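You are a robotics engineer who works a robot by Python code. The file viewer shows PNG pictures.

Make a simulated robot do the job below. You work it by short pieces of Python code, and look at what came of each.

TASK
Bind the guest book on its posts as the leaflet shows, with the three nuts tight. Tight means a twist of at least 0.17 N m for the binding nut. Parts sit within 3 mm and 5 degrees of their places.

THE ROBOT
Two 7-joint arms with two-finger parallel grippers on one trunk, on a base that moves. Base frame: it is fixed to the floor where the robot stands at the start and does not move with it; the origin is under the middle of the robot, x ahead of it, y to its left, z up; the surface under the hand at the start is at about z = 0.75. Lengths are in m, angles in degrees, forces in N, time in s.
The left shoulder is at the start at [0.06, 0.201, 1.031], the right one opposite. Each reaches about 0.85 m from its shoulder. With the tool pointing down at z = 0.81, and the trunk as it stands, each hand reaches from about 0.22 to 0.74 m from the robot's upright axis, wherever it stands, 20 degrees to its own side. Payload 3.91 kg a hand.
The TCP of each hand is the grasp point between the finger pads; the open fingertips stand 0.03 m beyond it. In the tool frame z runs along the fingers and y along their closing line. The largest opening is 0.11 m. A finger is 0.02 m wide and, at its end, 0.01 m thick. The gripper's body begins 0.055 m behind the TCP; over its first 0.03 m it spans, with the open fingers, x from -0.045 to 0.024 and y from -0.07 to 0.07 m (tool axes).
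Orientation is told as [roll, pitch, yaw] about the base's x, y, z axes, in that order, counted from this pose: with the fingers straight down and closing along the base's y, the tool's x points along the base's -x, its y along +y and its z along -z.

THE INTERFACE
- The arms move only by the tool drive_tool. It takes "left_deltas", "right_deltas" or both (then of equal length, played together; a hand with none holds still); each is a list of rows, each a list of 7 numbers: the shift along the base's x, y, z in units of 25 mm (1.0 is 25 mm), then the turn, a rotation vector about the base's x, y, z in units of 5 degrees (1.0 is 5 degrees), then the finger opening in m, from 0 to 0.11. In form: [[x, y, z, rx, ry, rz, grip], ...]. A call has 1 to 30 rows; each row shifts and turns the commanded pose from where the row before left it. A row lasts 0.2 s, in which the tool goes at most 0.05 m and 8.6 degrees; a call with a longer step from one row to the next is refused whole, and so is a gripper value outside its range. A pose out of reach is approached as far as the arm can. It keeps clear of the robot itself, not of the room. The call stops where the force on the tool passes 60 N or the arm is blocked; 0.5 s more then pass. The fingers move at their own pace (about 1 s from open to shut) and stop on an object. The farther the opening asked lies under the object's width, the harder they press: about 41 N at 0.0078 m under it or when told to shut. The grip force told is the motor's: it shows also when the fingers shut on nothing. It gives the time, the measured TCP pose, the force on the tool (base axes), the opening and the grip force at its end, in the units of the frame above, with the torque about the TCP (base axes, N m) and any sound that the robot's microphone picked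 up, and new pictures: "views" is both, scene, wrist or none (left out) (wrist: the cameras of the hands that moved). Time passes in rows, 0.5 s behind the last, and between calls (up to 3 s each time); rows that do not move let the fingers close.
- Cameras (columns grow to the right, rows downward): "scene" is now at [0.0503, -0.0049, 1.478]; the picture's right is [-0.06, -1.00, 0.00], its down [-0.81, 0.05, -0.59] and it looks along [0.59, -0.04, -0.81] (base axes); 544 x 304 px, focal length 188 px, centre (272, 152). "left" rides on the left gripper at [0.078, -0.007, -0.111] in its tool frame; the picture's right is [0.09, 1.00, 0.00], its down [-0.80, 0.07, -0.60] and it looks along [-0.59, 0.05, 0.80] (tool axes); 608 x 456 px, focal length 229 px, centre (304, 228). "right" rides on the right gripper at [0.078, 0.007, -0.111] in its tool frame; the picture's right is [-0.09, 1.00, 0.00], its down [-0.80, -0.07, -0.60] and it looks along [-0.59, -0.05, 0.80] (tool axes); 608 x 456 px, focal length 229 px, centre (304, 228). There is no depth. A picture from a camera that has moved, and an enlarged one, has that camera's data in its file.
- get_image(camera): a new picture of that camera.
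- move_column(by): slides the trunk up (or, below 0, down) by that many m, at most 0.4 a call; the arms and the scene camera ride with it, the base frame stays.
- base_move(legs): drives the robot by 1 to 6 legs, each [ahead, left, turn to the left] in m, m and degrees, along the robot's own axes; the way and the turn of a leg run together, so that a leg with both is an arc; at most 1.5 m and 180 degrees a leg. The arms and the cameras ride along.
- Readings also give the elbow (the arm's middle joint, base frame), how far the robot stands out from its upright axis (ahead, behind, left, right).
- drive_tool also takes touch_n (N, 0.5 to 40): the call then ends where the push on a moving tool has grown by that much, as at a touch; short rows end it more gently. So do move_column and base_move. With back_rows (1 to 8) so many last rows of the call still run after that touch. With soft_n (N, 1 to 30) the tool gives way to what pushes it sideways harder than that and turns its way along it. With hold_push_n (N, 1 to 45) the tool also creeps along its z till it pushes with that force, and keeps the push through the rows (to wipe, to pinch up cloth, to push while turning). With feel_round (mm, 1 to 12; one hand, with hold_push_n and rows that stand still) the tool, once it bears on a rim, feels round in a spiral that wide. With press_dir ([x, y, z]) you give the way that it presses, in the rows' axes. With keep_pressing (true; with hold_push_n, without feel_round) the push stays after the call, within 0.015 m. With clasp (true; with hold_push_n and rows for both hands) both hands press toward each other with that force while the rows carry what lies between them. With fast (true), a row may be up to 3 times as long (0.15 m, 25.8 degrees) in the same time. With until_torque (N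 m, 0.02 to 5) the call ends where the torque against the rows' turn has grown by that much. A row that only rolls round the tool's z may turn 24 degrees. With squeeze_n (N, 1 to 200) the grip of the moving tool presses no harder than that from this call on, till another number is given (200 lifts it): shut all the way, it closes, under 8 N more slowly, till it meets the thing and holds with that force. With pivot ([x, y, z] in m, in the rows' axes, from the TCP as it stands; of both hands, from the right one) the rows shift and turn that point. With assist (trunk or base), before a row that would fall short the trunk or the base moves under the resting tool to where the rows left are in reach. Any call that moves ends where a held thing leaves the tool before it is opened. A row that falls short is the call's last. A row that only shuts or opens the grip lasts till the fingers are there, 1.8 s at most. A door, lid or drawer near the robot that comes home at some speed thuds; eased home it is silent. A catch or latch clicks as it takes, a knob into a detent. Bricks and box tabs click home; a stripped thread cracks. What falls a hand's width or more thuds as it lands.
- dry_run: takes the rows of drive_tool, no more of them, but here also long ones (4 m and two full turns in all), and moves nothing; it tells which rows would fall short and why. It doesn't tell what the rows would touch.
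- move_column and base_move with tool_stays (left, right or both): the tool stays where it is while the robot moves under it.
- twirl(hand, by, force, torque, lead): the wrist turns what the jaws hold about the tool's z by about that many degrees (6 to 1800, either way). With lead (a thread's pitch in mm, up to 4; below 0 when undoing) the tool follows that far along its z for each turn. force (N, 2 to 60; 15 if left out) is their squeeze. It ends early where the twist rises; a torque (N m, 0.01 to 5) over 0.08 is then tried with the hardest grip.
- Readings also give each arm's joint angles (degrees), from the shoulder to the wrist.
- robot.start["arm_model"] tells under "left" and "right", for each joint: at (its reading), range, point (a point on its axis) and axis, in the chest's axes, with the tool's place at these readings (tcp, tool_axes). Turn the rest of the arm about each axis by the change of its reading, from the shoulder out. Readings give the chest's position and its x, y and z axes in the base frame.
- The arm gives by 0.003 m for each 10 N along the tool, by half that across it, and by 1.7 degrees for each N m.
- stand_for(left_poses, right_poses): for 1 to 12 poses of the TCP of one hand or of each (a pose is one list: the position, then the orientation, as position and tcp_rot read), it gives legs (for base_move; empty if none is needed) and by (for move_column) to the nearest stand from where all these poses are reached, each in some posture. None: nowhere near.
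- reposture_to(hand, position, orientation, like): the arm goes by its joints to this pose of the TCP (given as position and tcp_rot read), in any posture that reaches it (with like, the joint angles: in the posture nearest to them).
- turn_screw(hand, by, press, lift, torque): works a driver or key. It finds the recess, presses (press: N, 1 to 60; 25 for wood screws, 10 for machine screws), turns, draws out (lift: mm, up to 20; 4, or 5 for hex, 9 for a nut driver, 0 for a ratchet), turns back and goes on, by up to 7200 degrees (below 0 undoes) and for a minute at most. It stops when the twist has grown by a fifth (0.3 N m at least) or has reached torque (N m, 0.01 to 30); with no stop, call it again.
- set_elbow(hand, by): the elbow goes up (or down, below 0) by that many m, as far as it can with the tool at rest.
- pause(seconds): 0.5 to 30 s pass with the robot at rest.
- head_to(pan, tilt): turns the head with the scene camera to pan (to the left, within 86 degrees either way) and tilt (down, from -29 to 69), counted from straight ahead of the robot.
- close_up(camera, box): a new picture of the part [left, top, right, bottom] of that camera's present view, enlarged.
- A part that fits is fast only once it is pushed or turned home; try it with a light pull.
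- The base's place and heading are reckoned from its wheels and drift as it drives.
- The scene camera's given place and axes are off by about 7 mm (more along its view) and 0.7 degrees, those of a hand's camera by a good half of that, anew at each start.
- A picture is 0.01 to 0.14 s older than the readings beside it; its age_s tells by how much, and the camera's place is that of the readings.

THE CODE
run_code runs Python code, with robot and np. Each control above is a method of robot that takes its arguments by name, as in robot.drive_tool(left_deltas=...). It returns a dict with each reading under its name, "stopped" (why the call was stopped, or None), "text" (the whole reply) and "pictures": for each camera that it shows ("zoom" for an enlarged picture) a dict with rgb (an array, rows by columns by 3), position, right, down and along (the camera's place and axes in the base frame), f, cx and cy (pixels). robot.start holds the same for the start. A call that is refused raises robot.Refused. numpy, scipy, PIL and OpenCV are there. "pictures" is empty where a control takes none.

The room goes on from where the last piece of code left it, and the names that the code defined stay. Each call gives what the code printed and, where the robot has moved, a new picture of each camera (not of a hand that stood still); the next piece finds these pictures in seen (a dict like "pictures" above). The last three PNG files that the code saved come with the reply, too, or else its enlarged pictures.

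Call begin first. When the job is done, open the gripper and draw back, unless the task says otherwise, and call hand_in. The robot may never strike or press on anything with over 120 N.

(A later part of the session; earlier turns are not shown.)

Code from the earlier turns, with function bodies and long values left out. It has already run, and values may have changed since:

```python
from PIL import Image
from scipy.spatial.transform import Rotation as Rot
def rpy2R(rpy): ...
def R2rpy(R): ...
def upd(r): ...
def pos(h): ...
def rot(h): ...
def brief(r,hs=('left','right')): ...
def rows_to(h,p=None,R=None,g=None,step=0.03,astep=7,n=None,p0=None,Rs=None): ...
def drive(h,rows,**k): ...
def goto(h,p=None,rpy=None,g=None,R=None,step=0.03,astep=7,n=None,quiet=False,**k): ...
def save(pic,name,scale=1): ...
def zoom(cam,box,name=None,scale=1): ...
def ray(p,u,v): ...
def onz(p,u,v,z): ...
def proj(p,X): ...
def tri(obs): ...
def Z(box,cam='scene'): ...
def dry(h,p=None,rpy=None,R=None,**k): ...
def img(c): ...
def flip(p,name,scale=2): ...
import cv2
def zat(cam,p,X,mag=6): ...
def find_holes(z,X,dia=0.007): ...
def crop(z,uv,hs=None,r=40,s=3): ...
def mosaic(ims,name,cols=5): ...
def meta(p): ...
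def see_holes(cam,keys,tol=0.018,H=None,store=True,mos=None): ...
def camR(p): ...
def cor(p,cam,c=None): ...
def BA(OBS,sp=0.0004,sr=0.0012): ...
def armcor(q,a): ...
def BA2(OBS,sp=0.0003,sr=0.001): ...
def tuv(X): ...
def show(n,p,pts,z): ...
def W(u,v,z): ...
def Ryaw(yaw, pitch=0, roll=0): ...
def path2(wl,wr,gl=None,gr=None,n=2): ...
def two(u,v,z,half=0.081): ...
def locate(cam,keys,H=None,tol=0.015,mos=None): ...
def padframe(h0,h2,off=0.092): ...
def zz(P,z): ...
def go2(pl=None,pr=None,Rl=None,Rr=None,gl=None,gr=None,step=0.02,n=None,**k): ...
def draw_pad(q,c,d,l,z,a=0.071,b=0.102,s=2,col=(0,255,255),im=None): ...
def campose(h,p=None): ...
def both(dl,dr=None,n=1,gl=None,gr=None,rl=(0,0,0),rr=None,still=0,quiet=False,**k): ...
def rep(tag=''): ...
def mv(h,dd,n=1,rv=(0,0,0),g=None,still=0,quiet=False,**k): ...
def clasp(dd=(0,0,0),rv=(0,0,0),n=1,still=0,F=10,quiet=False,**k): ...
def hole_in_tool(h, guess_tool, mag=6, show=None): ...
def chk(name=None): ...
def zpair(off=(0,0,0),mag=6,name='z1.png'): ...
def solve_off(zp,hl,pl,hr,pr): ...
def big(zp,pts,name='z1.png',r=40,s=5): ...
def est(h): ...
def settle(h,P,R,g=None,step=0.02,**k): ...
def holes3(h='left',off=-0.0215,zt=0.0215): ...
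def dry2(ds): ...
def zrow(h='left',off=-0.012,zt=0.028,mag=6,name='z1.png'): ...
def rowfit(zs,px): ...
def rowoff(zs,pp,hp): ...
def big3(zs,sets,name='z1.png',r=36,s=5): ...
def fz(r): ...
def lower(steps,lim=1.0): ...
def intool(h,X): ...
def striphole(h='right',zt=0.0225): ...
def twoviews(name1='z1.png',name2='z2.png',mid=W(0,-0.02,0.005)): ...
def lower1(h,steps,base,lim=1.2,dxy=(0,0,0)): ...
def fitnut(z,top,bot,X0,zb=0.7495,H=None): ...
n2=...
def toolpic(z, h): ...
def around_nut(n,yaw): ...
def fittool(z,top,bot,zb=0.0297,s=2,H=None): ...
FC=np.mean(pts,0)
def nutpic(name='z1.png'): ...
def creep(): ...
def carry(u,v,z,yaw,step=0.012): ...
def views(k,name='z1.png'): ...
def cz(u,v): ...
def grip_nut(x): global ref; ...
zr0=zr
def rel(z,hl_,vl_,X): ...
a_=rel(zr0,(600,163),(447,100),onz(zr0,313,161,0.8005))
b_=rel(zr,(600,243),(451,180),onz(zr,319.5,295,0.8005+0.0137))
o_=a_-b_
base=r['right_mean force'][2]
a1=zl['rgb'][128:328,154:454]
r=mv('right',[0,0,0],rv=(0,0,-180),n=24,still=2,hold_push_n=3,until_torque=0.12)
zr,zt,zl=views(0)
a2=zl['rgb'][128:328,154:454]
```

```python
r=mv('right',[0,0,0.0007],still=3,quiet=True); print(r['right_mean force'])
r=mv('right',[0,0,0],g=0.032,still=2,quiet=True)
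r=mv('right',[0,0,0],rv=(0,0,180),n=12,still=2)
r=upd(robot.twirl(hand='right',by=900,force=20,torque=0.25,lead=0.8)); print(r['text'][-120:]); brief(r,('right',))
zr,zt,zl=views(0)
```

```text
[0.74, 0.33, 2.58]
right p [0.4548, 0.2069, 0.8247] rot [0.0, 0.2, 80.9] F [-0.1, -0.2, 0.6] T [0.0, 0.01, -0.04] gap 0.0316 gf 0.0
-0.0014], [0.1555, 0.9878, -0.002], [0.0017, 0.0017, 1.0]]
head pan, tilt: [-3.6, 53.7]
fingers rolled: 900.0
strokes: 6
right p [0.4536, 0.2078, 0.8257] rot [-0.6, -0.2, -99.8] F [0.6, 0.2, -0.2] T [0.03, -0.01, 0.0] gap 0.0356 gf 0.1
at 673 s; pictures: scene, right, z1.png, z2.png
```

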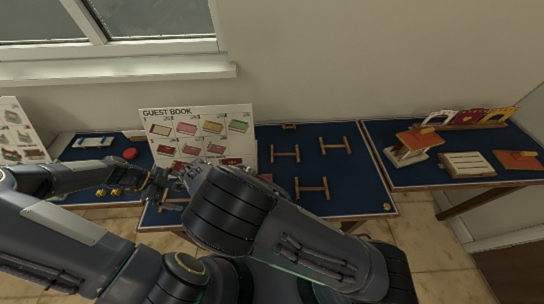

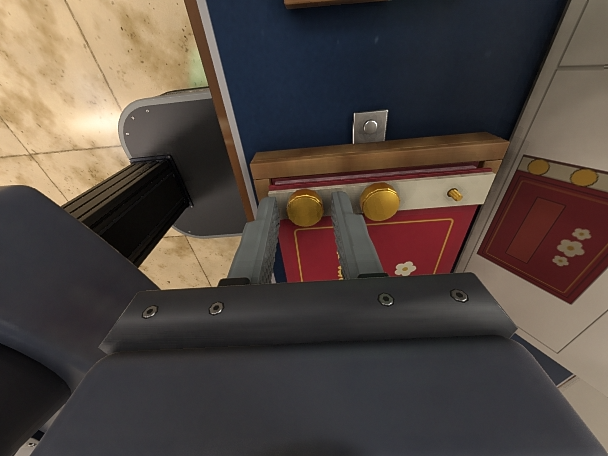

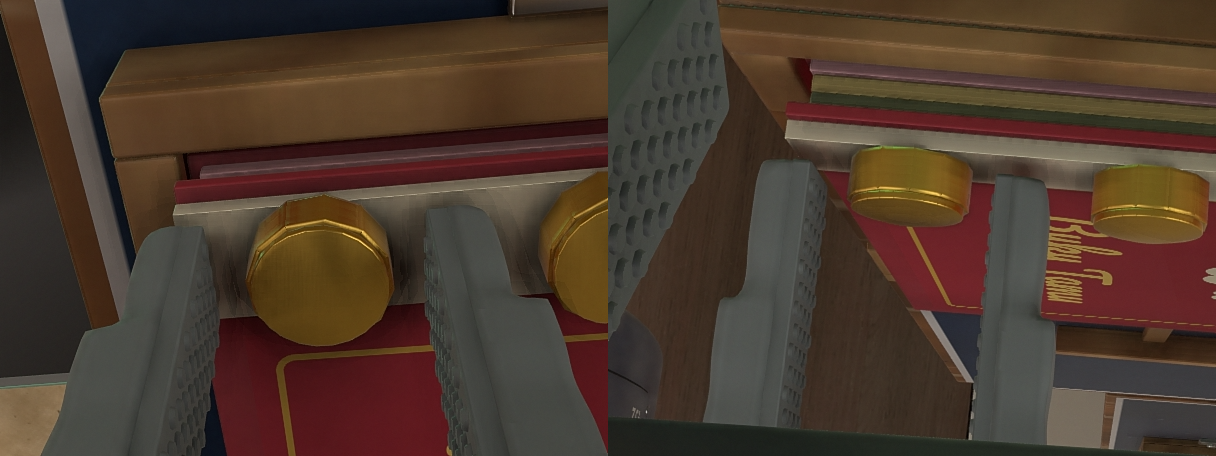

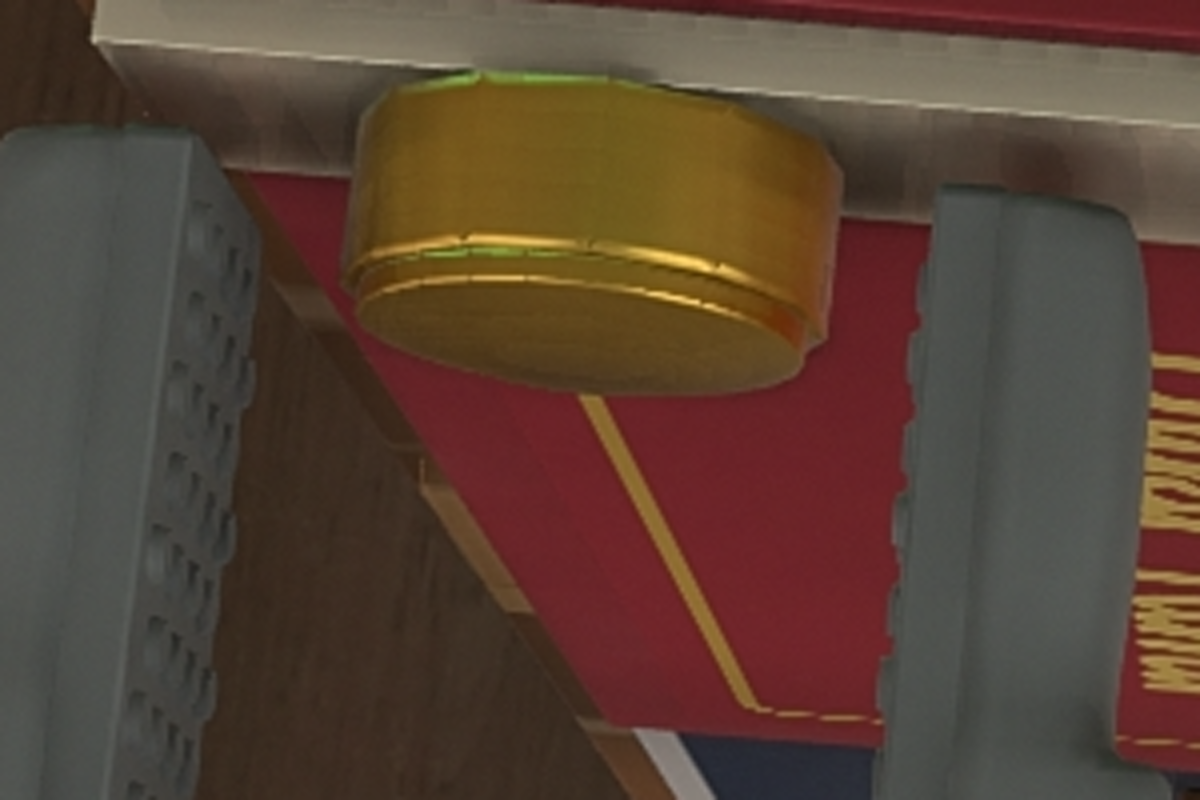

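```python
def level():
    P,R=est('right'); y0=R2rpy(R)[2]; return Rot.from_matrix(Ryaw(y0)@R.T).as_rotvec(degrees=True)
r=mv('right',[0,0,-0.0013],rv=level(),n=2,still=1,quiet=True)
r=mv('right',[0,0,0],rv=(0,0,180),n=12,still=2)
r=upd(robot.twirl(hand='right',by=540,force=20,torque=0.25,lead=0.8)); print(r['text'][-140:]); brief(r,('right',))
zr,zt,zl=views(0)
```

```text
right p [0.4529, 0.2089, 0.8221] rot [0.1, 0.1, 80.3] F [0.3, 0.3, 0.5] T [-0.01, 0.02, -0.01] gap 0.0315 gf 0.1
18, 0.0016, 1.0]]
head pan, tilt: [-3.6, 53.7]
fingers rolled: 258.0
strokes: 4
stopped: the twist at the wrist rose to the torque asked for
right p [0.4558, 0.2075, 0.8233] rot [-0.3, 0.3, -0.4] F [0.9, -1.2, 0.1] T [-0.02, 0.01, -0.01] gap 0.0362 gf 0.1
STOPPED the twist at the wrist rose to the torque asked for
at 705 s; pictures: scene, right, z1.png, z2.png
```

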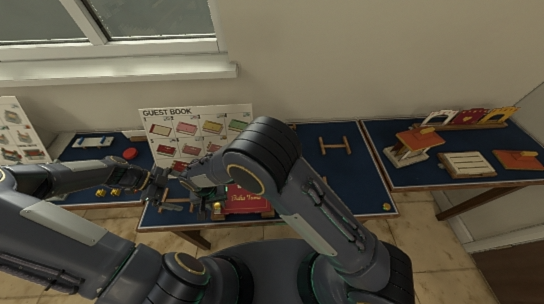

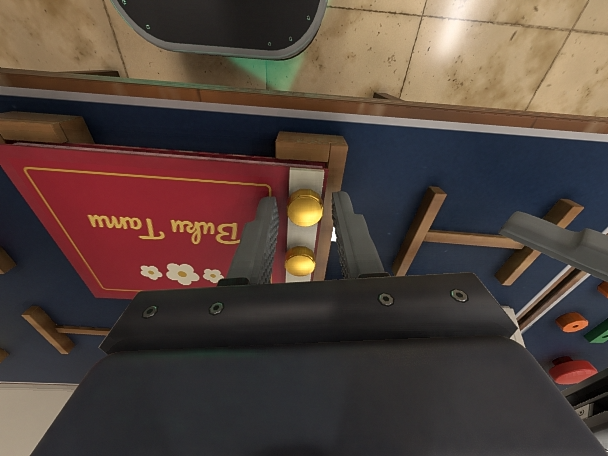

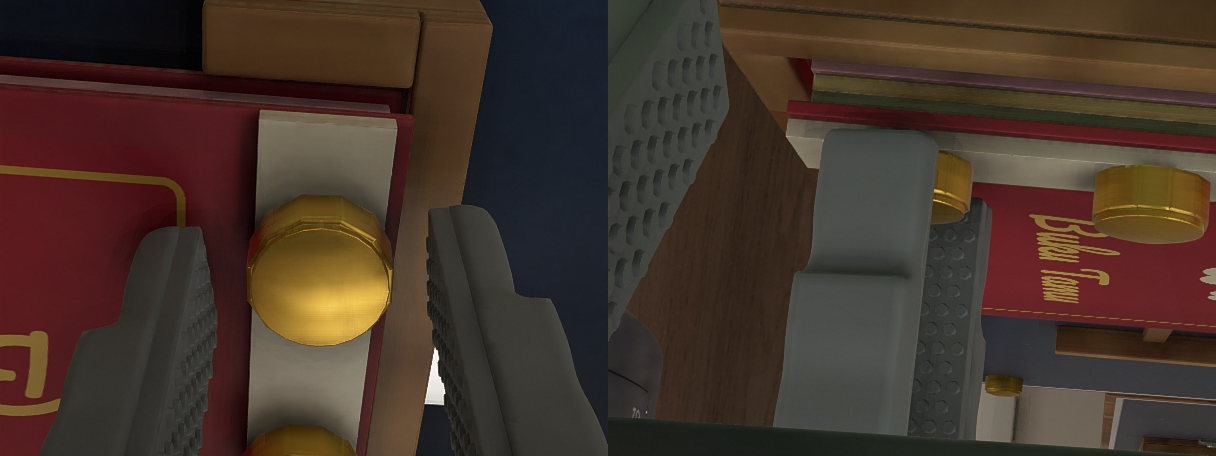

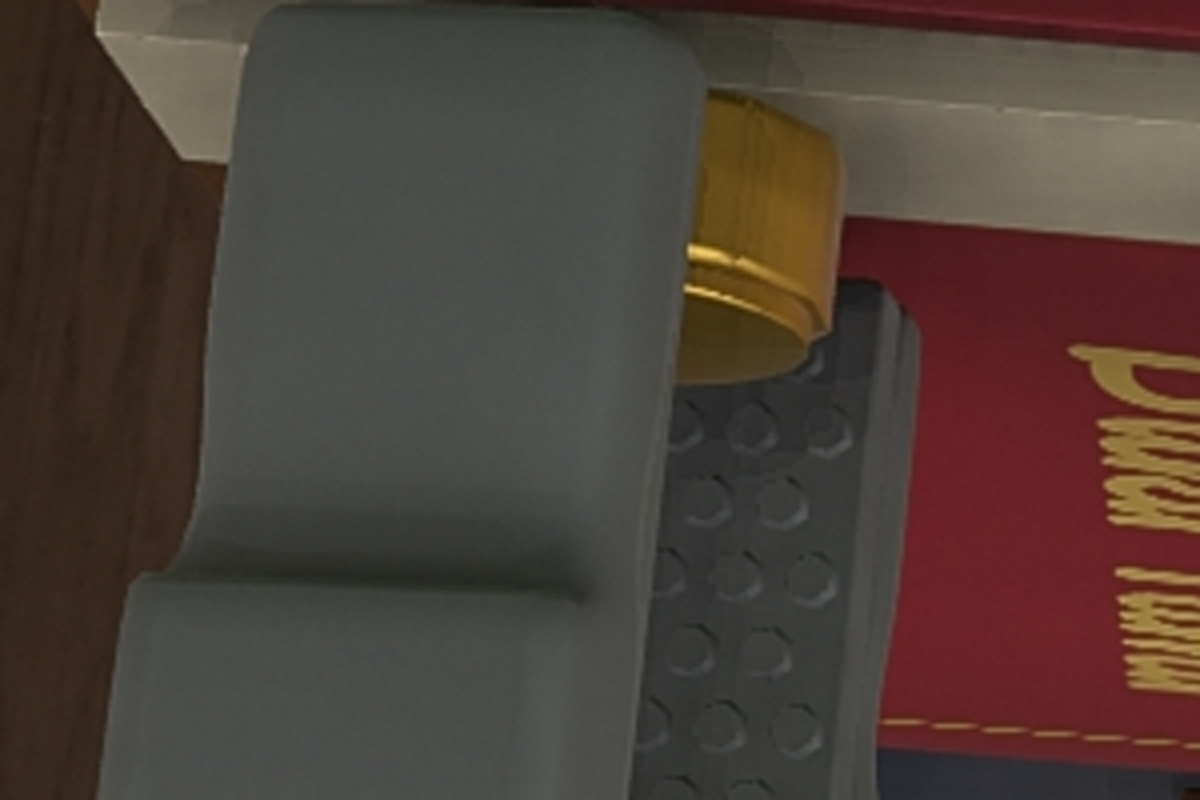

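```python
r=mv('right',[0,0,0.035],n=5,g=0.04,quiet=True)
r=carry(0.45,-0.05,0.86,-3.3,step=0.02)
r=carry(tuv([n2[0],n2[1],0])[0],tuv([n2[0],n2[1],0])[1],0.83,-3.3,step=0.02)
zt=around_nut(n2,-3.3)
```

```text
right p [0.4334, -0.1219, 0.8581] rot [-0.1, 0.3, -3.2] F [-1.1, -0.1, -1.0] T [0.03, 0.0, -0.04] gap 0.0404 gf 0.0
right p [0.3299, -0.4295, 0.832] rot [-0.1, 0.2, -3.7] F [0.3, 0.5, 1.3] T [-0.01, -0.01, 0.01] gap 0.0404 gf 0.1
right p [0.3265, -0.4256, 0.7979] rot [0.2, -0.3, -3.2] F [-0.7, -0.2, 0.9] T [0.04, 0.03, 0.0] gap 0.0404 gf 0.0
right p [0.3274, -0.4248, 0.7807] rot [0.1, -0.3, -3.1] F [-0.3, -0.9, 1.2] T [-0.05, 0.01, 0.02] gap 0.0404 gf 0.0
STOPPED stopped in row 7 (right hand): the force on the tool changed by as much as was asked; the commanded pose now lies on the row's line, as far along as the tool got
[0.18, -0.36, 1.5] 0.7807116752617775
at 719 s; pictures: scene, right, z1.png
```

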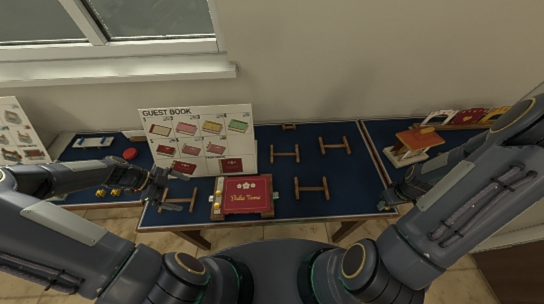

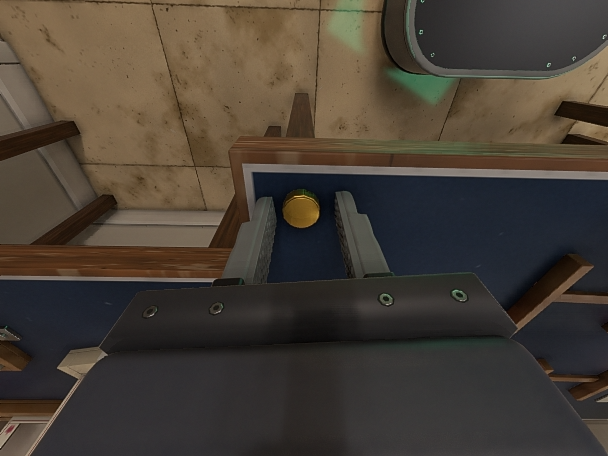

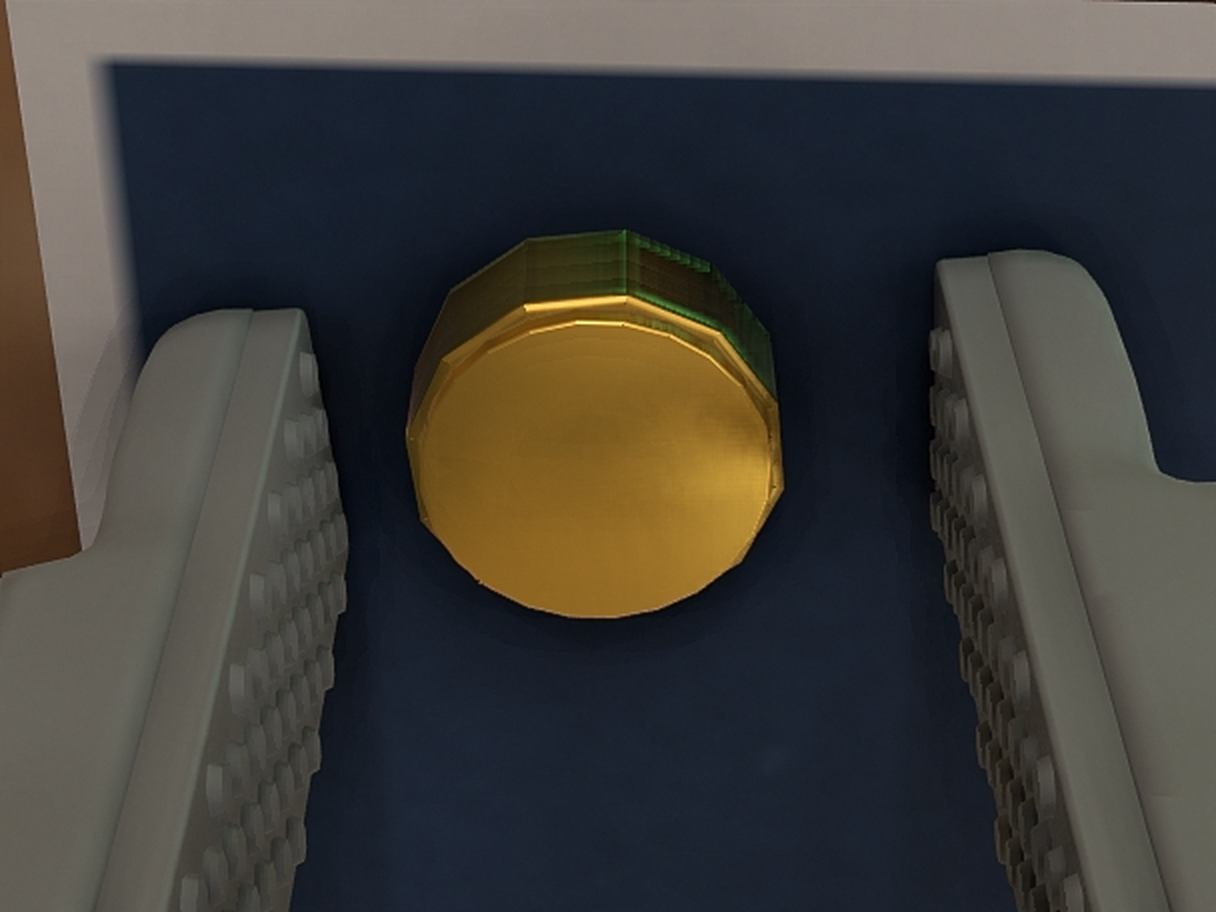

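```python
x=fittool(zt,[(524,305),(628,295),(721,331),(778,403),(784,489),(443,359),(406,439),(422,521)],[(526,239),(625,230),(713,265),(770,334),(448,292)])
R=est('right')[1]; dd=R@np.array([x[0]-FC[0],x[1]-FC[1],0]); dd[2]=0; ph=(x[3]%30)-15; print('shift',dd*1000,ph)
mv('right',[0,0,0.0015],n=2,quiet=True)
mv('right',dd,n=2,rv=(0,0,-ph),still=1,quiet=True)
mv('right',[0,0,-0.0007],still=2)
ims=[nutpic(None)['rgb']]
r=mv('right',[0,0,0],g=0.0,squeeze_n=30,still=3)
r=mv('right',[0,0,0.005],n=3,still=3); ref=nutpic(None)['rgb']; ims.append(ref)
r=mv('right',W(0.04,0.06,0.005),n=10,still=2); ims.append(creep())
r=mv('right',[0,0,0.03],n=7,still=2); ims.append(creep())
mosaic(ims,'z1.png',2)
```

```text
centre mm [ 0.6958 -0.5688] R 0.0124 vertex phase 13.4 H 0.0089 rms 0.49
shift [-1.2064 -1.9857  0.    ] -1.5613130174566923
right p [0.3273, -0.4287, 0.7821] rot [0.2, -0.1, -1.9] F [-0.7, -0.5, 0.3] T [0.0, 0.0, -0.01] gap 0.0404 gf 0.1
right p [0.3276, -0.4282, 0.782] rot [0.2, 0.1, -1.8] F [0.7, -0.3, 1.0] T [-0.01, -0.01, -0.01] gap 0.0227 gf 24.3
right p [0.3282, -0.428, 0.7877] rot [0.2, 0.1, -1.8] F [0.2, -0.2, -0.3] T [0.0, 0.0, 0.03] gap 0.0227 gf 24.6
right p [0.3745, -0.3751, 0.7914] rot [0.2, 0.1, -1.9] F [-0.1, 0.4, 0.4] T [0.01, 0.01, -0.01] gap 0.0227 gf 24.0
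nut shift px 0 0 0.97 gap 0.0227
right p [0.374, -0.3767, 0.822] rot [0.2, 0.1, -1.8] F [0.2, -1.0, -1.2] T [-0.04, 0.0, 0.01] gap 0.0227 gf 24.8
nut shift px 0 0 0.91 gap 0.0227
at 729 s; pictures: scene, right, z1.png
```

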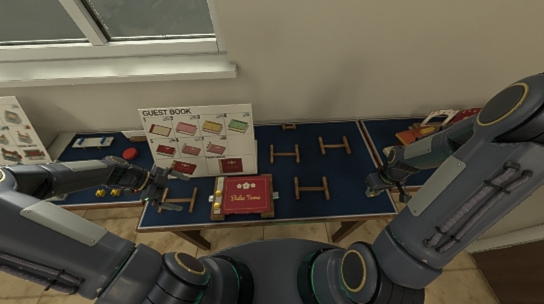

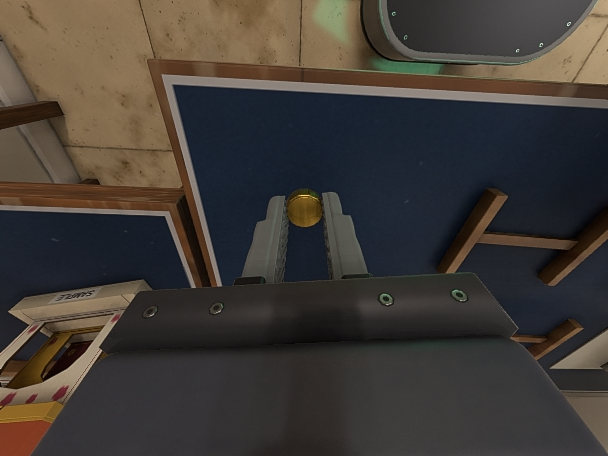

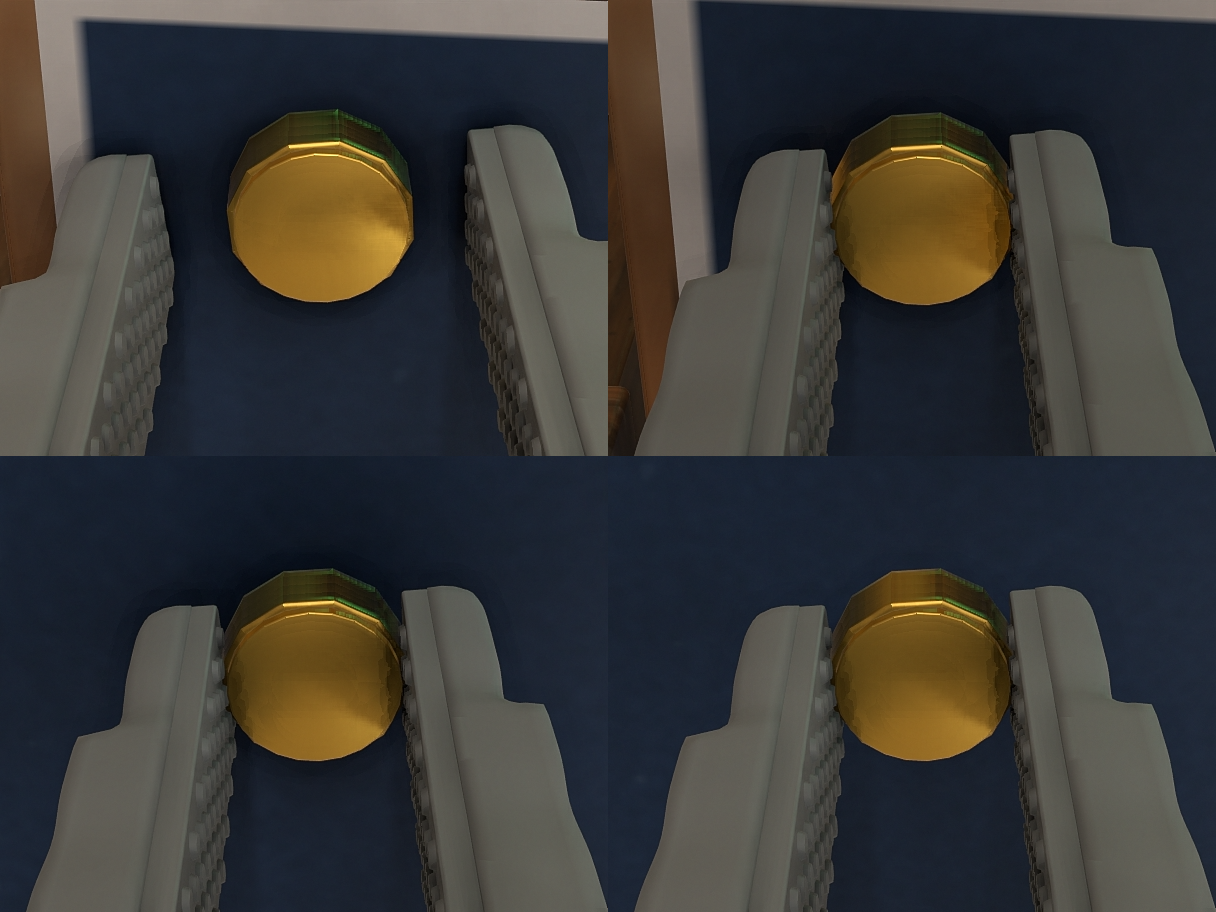

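```python
r=mv('right',W(0.02,0.03,0.024),n=6,quiet=True)
r=carry(0.50,-0.10,0.845,80)
r=carry(0.50,0.05,0.845,170.8)
r=settle('right',W(0.501,0.277,0.845),Ryaw(170.8),step=0.01); r=mv('right',[0,0,0],still=4,quiet=True); print(r['right_joint angles'])
zr,zt,zl=views(2)
```

```text
right p [0.4778, -0.1772, 0.8452] rot [0.2, -0.4, 80.0] F [-0.4, -0.1, -1.0] T [0.0, 0.02, 0.03] gap 0.0227 gf 24.4
right p [0.5009, -0.0294, 0.8447] rot [-0.2, -0.1, 171.2] F [0.5, 1.1, -0.1] T [0.02, 0.0, 0.01] gap 0.0227 gf 24.4
right p [0.5385, 0.1917, 0.8467] rot [0.0, -0.3, 170.5] F [0.5, -0.7, -0.9] T [-0.01, 0.02, 0.0] gap 0.0227 gf 23.8
[-34.2, 71.5, 24.6, 71.9, -42.5, 63.4, -105.8]
at 743 s; pictures: scene, right, z1.png, z2.png
```

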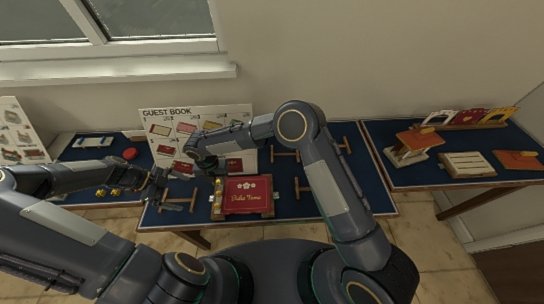

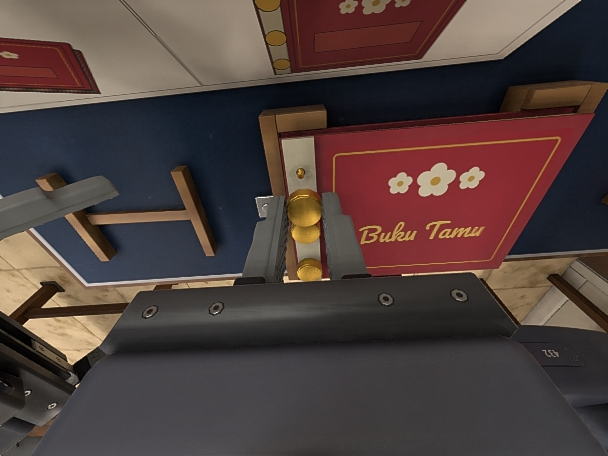

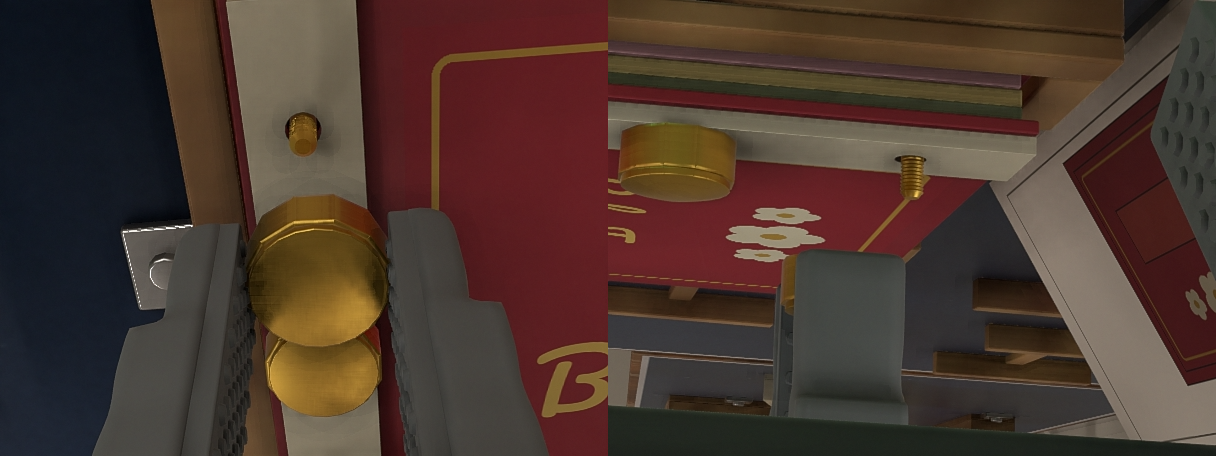

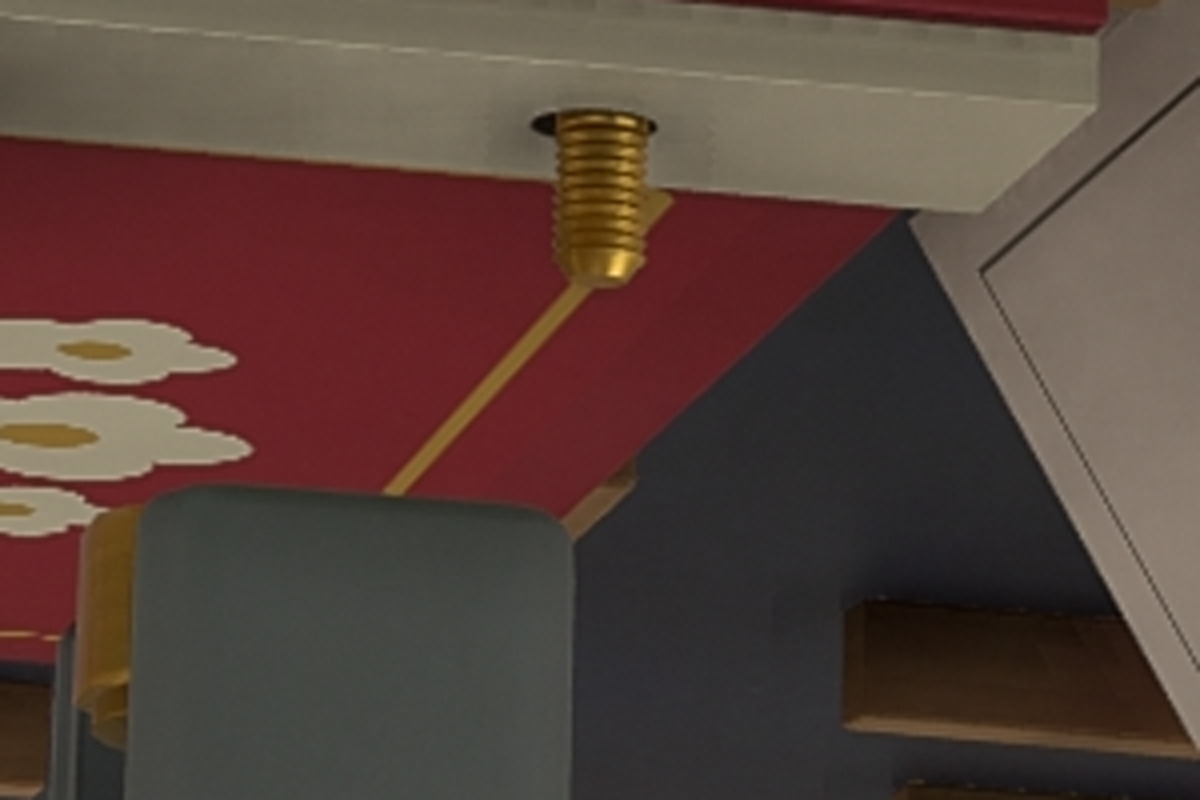

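```python
pp_,e0=tri([(zr,303,148),(zl,*cz(600,281))]); nn,e1=tri([(zr,319,290),(zl,*cz(304,735))])
print(tuv(pp_),tuv(nn),e0,e1); o_=tuv(pp_-nn); print(o_*1000)
zr0=zr
r=mv('right',W(o_[0],o_[1],o_[2]+0.0107+0.0035),n=8,still=4)
zr,zt,zl=views(2)
```

```text
[0.5165 0.2766 0.8006] [0.5022 0.2752 0.8255] [array([0.9, 2.1]), array([ 1.7, -0.5])] [array([1.5, 4.9]), array([ 3.5, -1.8])]
[ 14.2454   1.4014 -24.8251]
right p [0.5524, 0.1924, 0.8352] rot [0.5, -0.3, 170.7] F [-0.6, 0.2, 0.1] T [0.0, 0.03, 0.0] gap 0.0227 gf 24.7
at 746 s; pictures: scene, right, z1.png, z2.png
```

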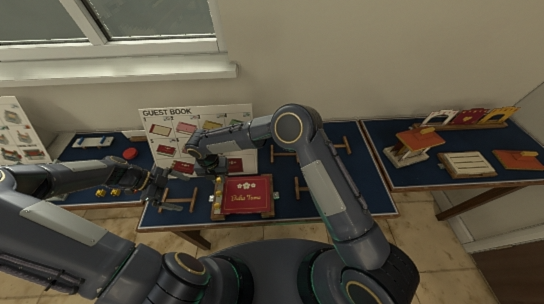

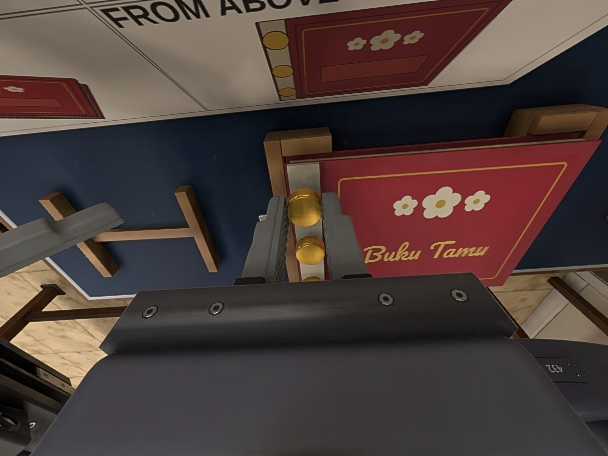

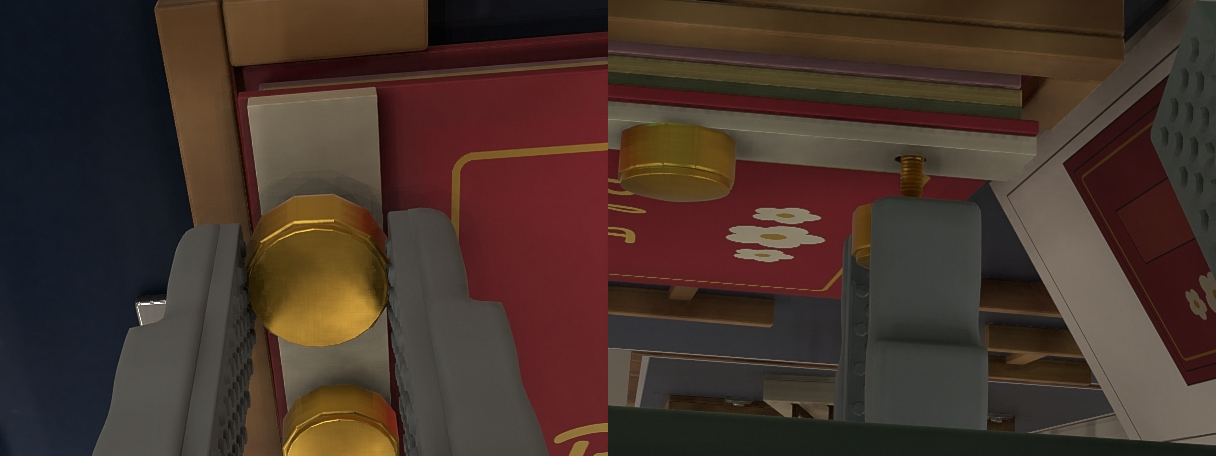

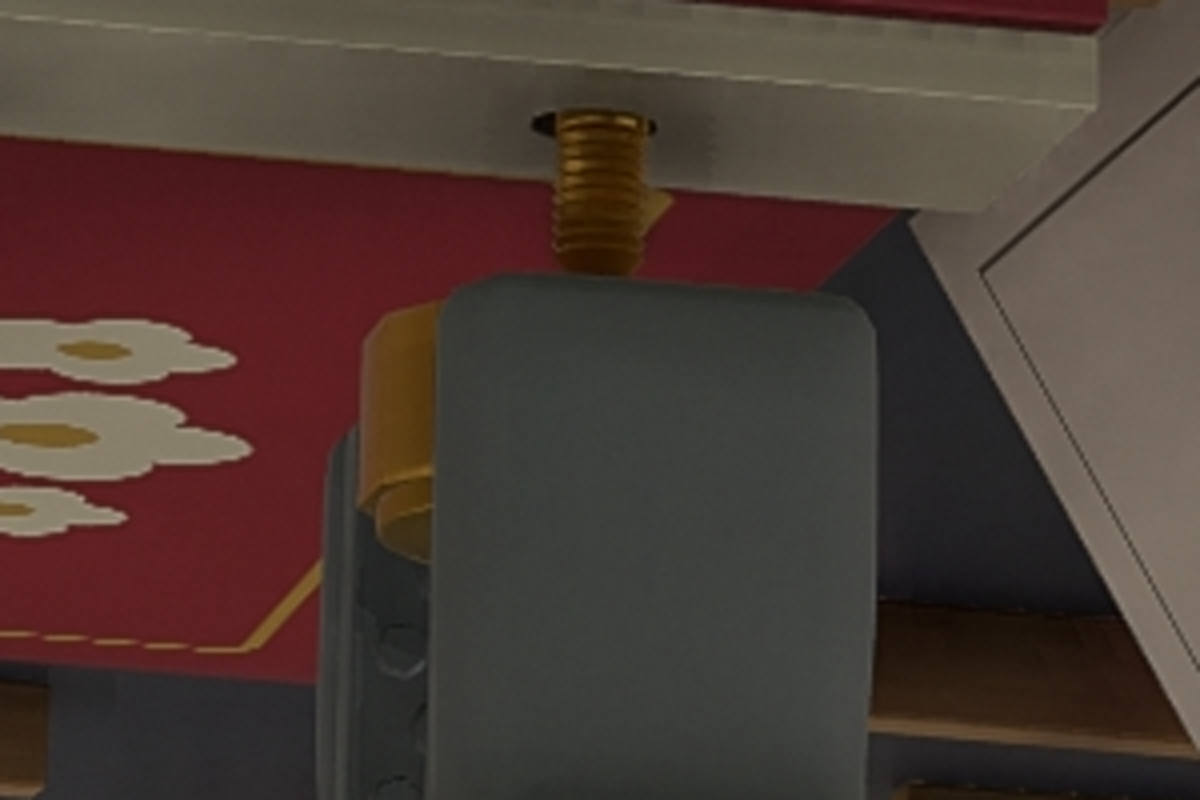

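```python
a_=rel(zr0,(520,52.5),(436,150),onz(zr0,303,148,0.8005)); b_=rel(zr,(520,153),(456,200),onz(zr,319,290,0.8005+0.0142)); o_=a_-b_; print(o_*1000)
r=mv('right',W(0,o_[1],0),n=1,still=4); base=r['right_mean force'][2]; print(r['right_mean force'])
lower1('right',[0.003,0.001,0.001,0.001,0.001,0.001,0.001,0.001,0.001],base,lim=1.3)
zr,zt,zl=views(2)
```

```text
[-0.7504 -0.8842]
right p [0.5521, 0.1904, 0.8349] rot [0.5, -0.3, 170.7] F [0.0, 0.8, -0.1] T [0.05, 0.0, 0.0] gap 0.0227 gf 24.4
[0.0, 0.02, -0.46]
3.0 [0.5514, 0.1917, 0.832] [-0.24, -0.31, -0.44] [0.04, 0.0, 0.0] None
4.0 [0.5517, 0.1909, 0.8305] [-0.11, 0.16, -0.41] [-0.02, 0.02, -0.03] None
5.0 [0.551, 0.1921, 0.8291] [0.5, -0.03, -0.56] [0.03, 0.0, -0.01] None
6.0 [0.5509, 0.191, 0.8277] [0.28, 0.07, -0.1] [-0.01, -0.02, -0.01] None
7.0 [0.552, 0.19, 0.8281] [-0.23, -0.24, -0.35] [-0.01, 0.01, -0.01] None
8.0 [0.551, 0.1914, 0.8267] [-0.6, -0.8, -0.22] [-0.04, 0.0, -0.02] None
9.0 [0.5522, 0.1908, 0.8262] [-1.74, 0.73, 0.1] [0.03, 0.04, 0.01] None
10.0 [0.5523, 0.1907, 0.8262] [-0.16, 1.64, 3.46] [0.02, 0.05, 0.01] None
at 756 s; pictures: scene, right, z1.png, z2.png
```

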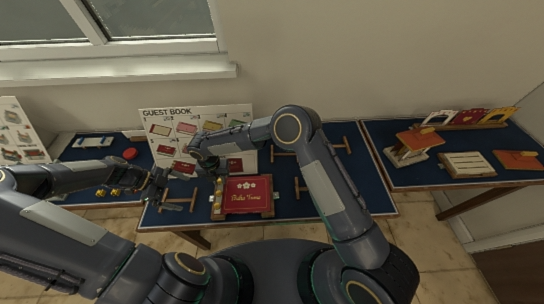

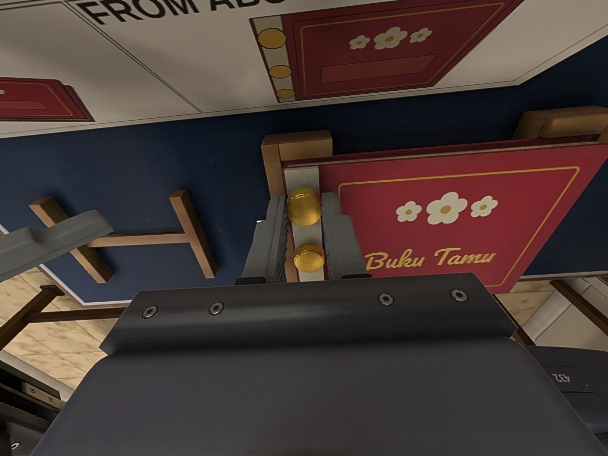

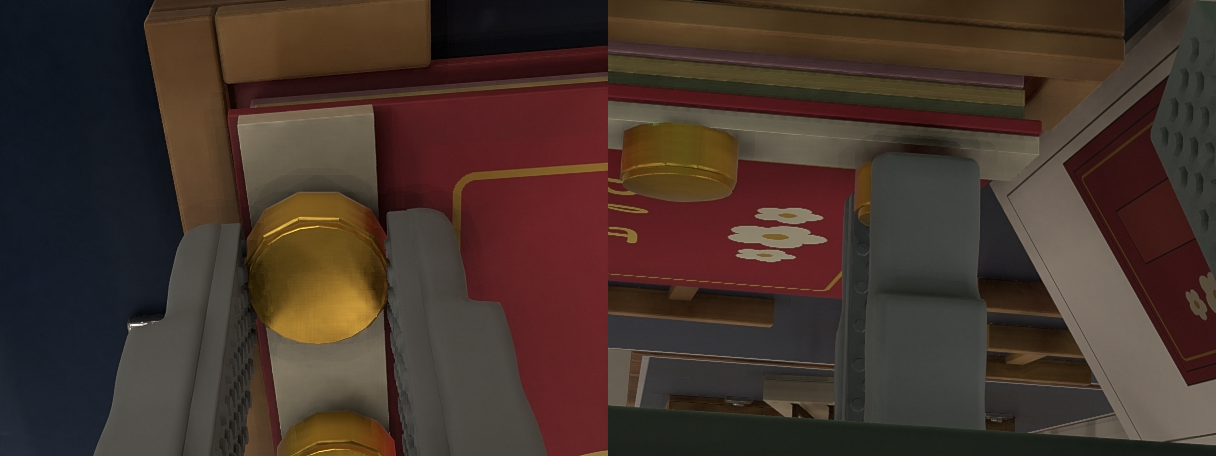

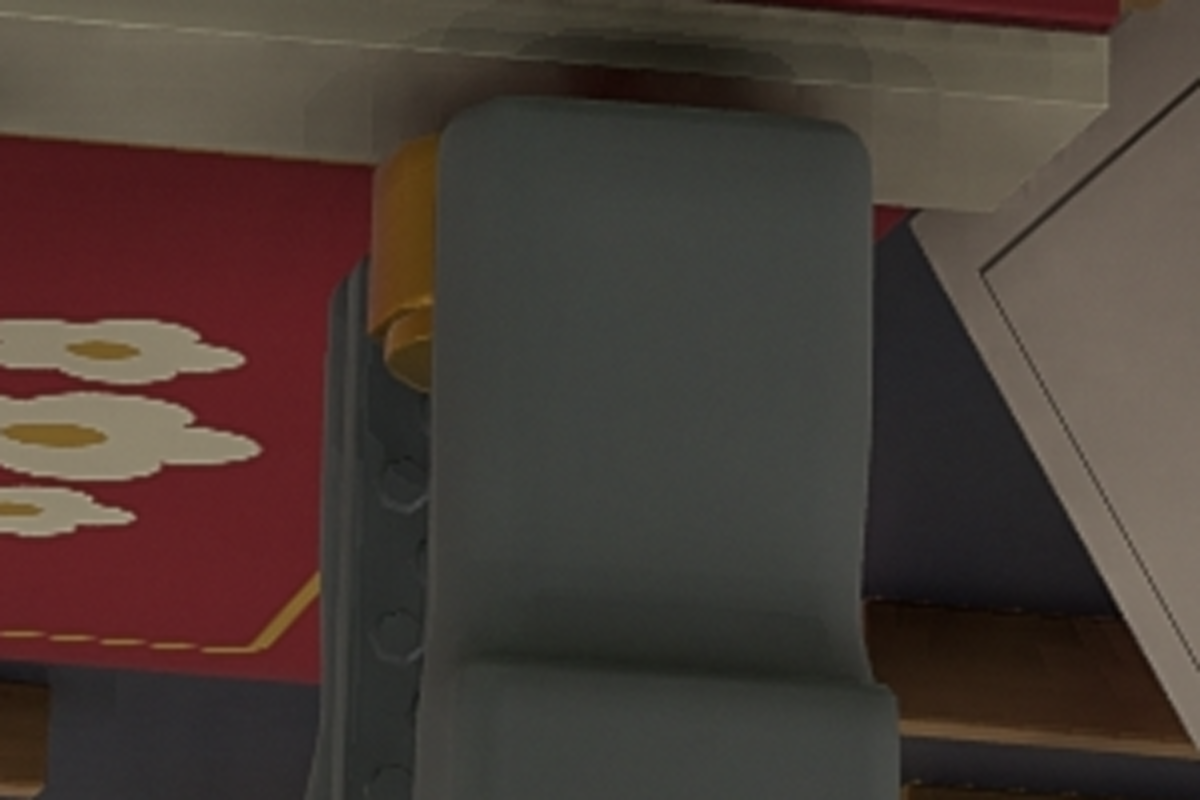

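```python
def piv(): return (est('right')[1]@np.array([0.0007,0,0])).tolist()
r=mv('right',[0,0,0],rv=(0,0,-90),n=12,still=2,hold_push_n=3,until_torque=0.12,pivot=piv()); print(r.get('right_mean force'))
zr,zt,zl=views(2); a1=zl['rgb'][128:328,154:454]
r=mv('right',[0,0,0],rv=(0,0,-180),n=24,still=2,hold_push_n=3,until_torque=0.12,pivot=piv()); print(r.get('right_mean force'),r['right_joint angles'])
zr,zt,zl=views(2); a2=zl['rgb'][128:328,154:454]
Image.fromarray(cv2.resize(np.vstack([a1[:130],a2[:130]]),None,fx=4,fy=4,interpolation=cv2.INTER_CUBIC)).save('z2.png')
```

```text
right p [0.5536, 0.1924, 0.8254] rot [0.3, -0.3, 80.5] F [0.3, 0.9, 2.2] T [0.01, -0.03, 0.0] gap 0.0226 gf 23.0
[1.47, 0.34, 2.6]
right p [0.552, 0.1904, 0.8261] rot [0.1, -0.2, -99.4] F [-1.4, -2.8, 3.1] T [-0.11, 0.05, -0.02] gap 0.0226 gf 22.1
[-0.92, -1.73, 1.42] [-63.8, 76.3, -31.6, 69.7, 21.8, 55.4, 126.0]
at 764 s; pictures: scene, right, z1.png, z2.png
```

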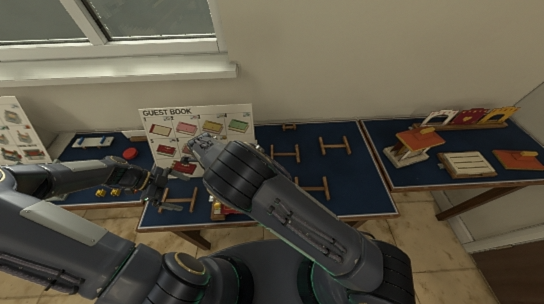

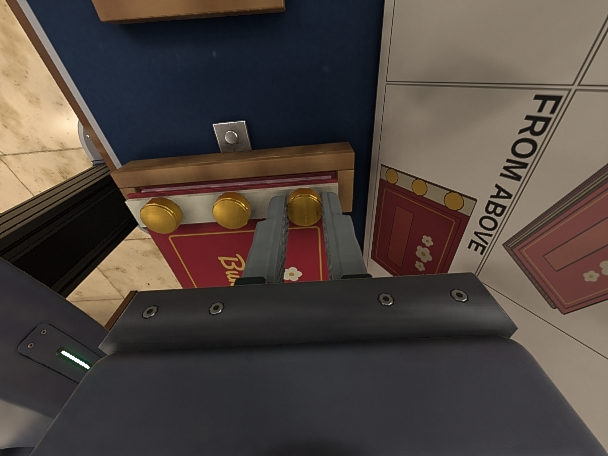

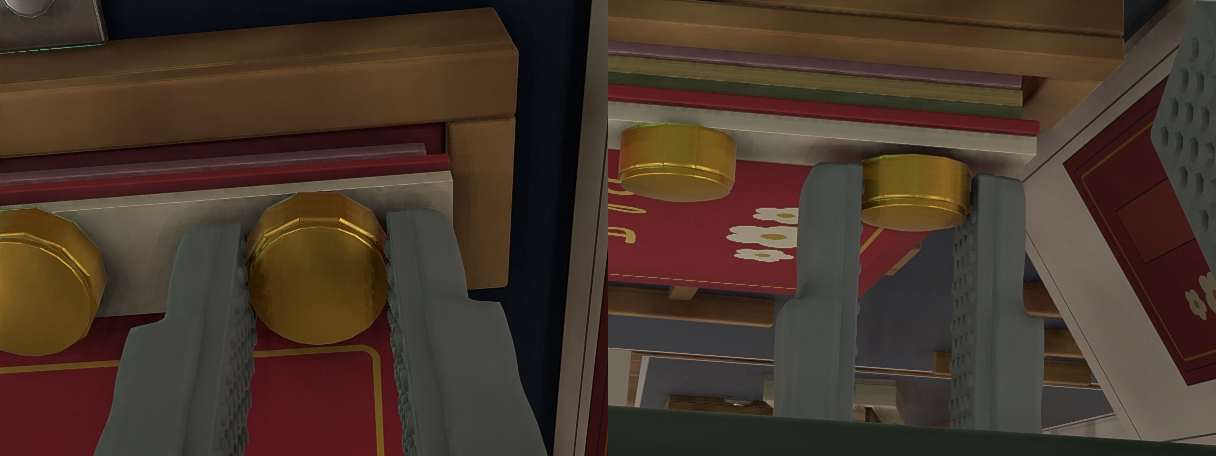

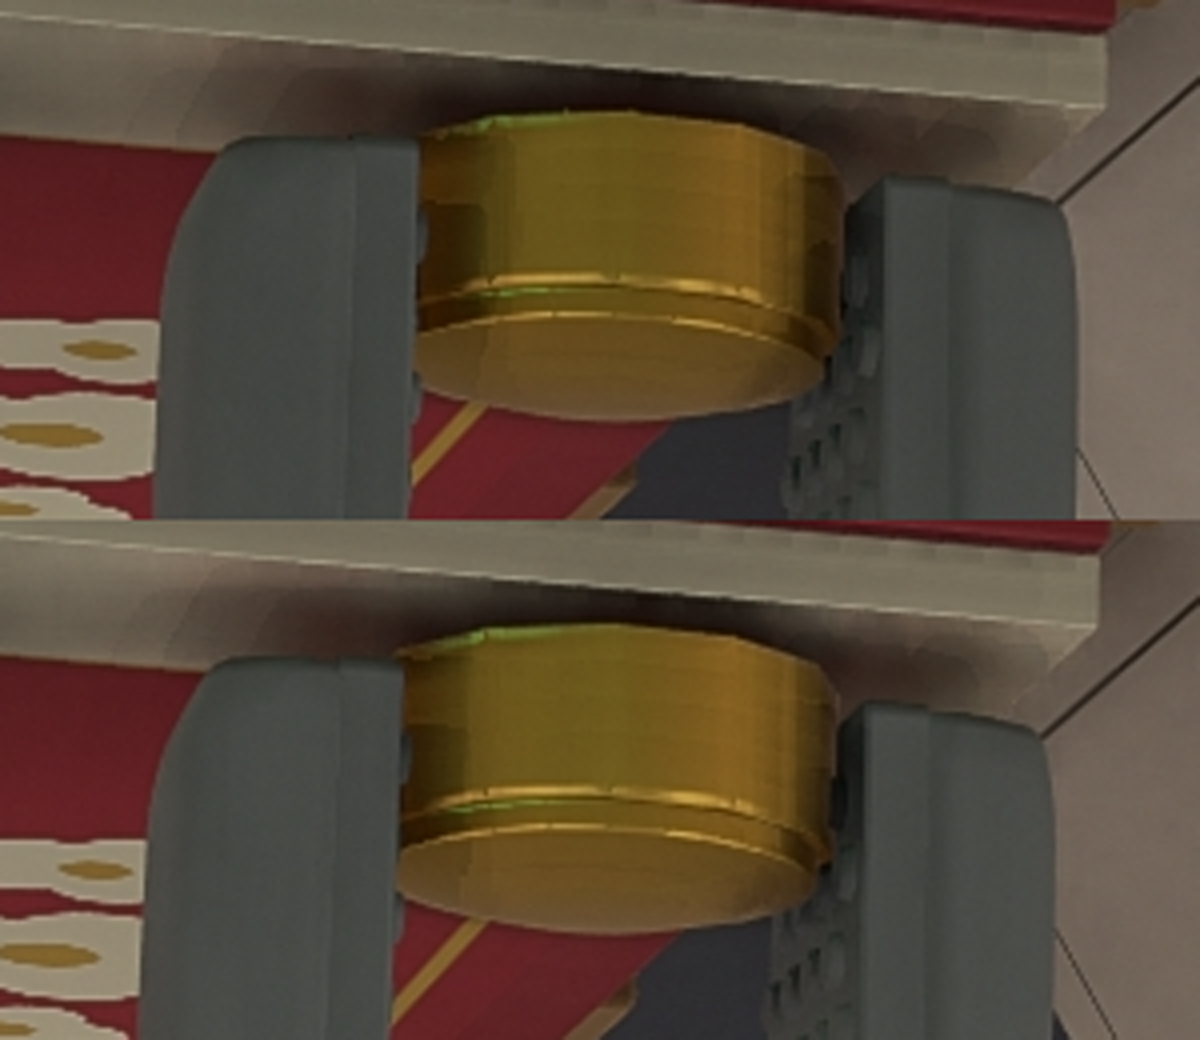

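```python
r=mv('right',[0,0,0.0004],still=2,quiet=True)
r=mv('right',[0,0,0],g=0.032,still=2,quiet=True)
r=mv('right',W(0,0.0004,0),rv=(0,0,180),n=12,still=2)
r=upd(robot.twirl(hand='right',by=900,force=20,torque=0.25,lead=0.8)); print(r['text'][-120:]); brief(r,('right',))
zr,zt,zl=views(2)
```

```text
right p [0.5531, 0.1906, 0.8243] rot [0.5, 0.1, 80.7] F [-0.6, 0.0, 0.8] T [0.01, 0.04, -0.03] gap 0.0314 gf 0.0
-0.0017], [0.1555, 0.9878, -0.0019], [0.002, 0.0017, 1.0]]
head pan, tilt: [-3.6, 53.7]
fingers rolled: 900.0
strokes: 6
right p [0.553, 0.1902, 0.8235] rot [-0.4, 0.2, -99.6] F [-0.5, 0.0, -0.5] T [-0.02, 0.04, 0.0] gap 0.0354 gf 0.1
at 817 s; pictures: scene, right, z1.png, z2.png
```

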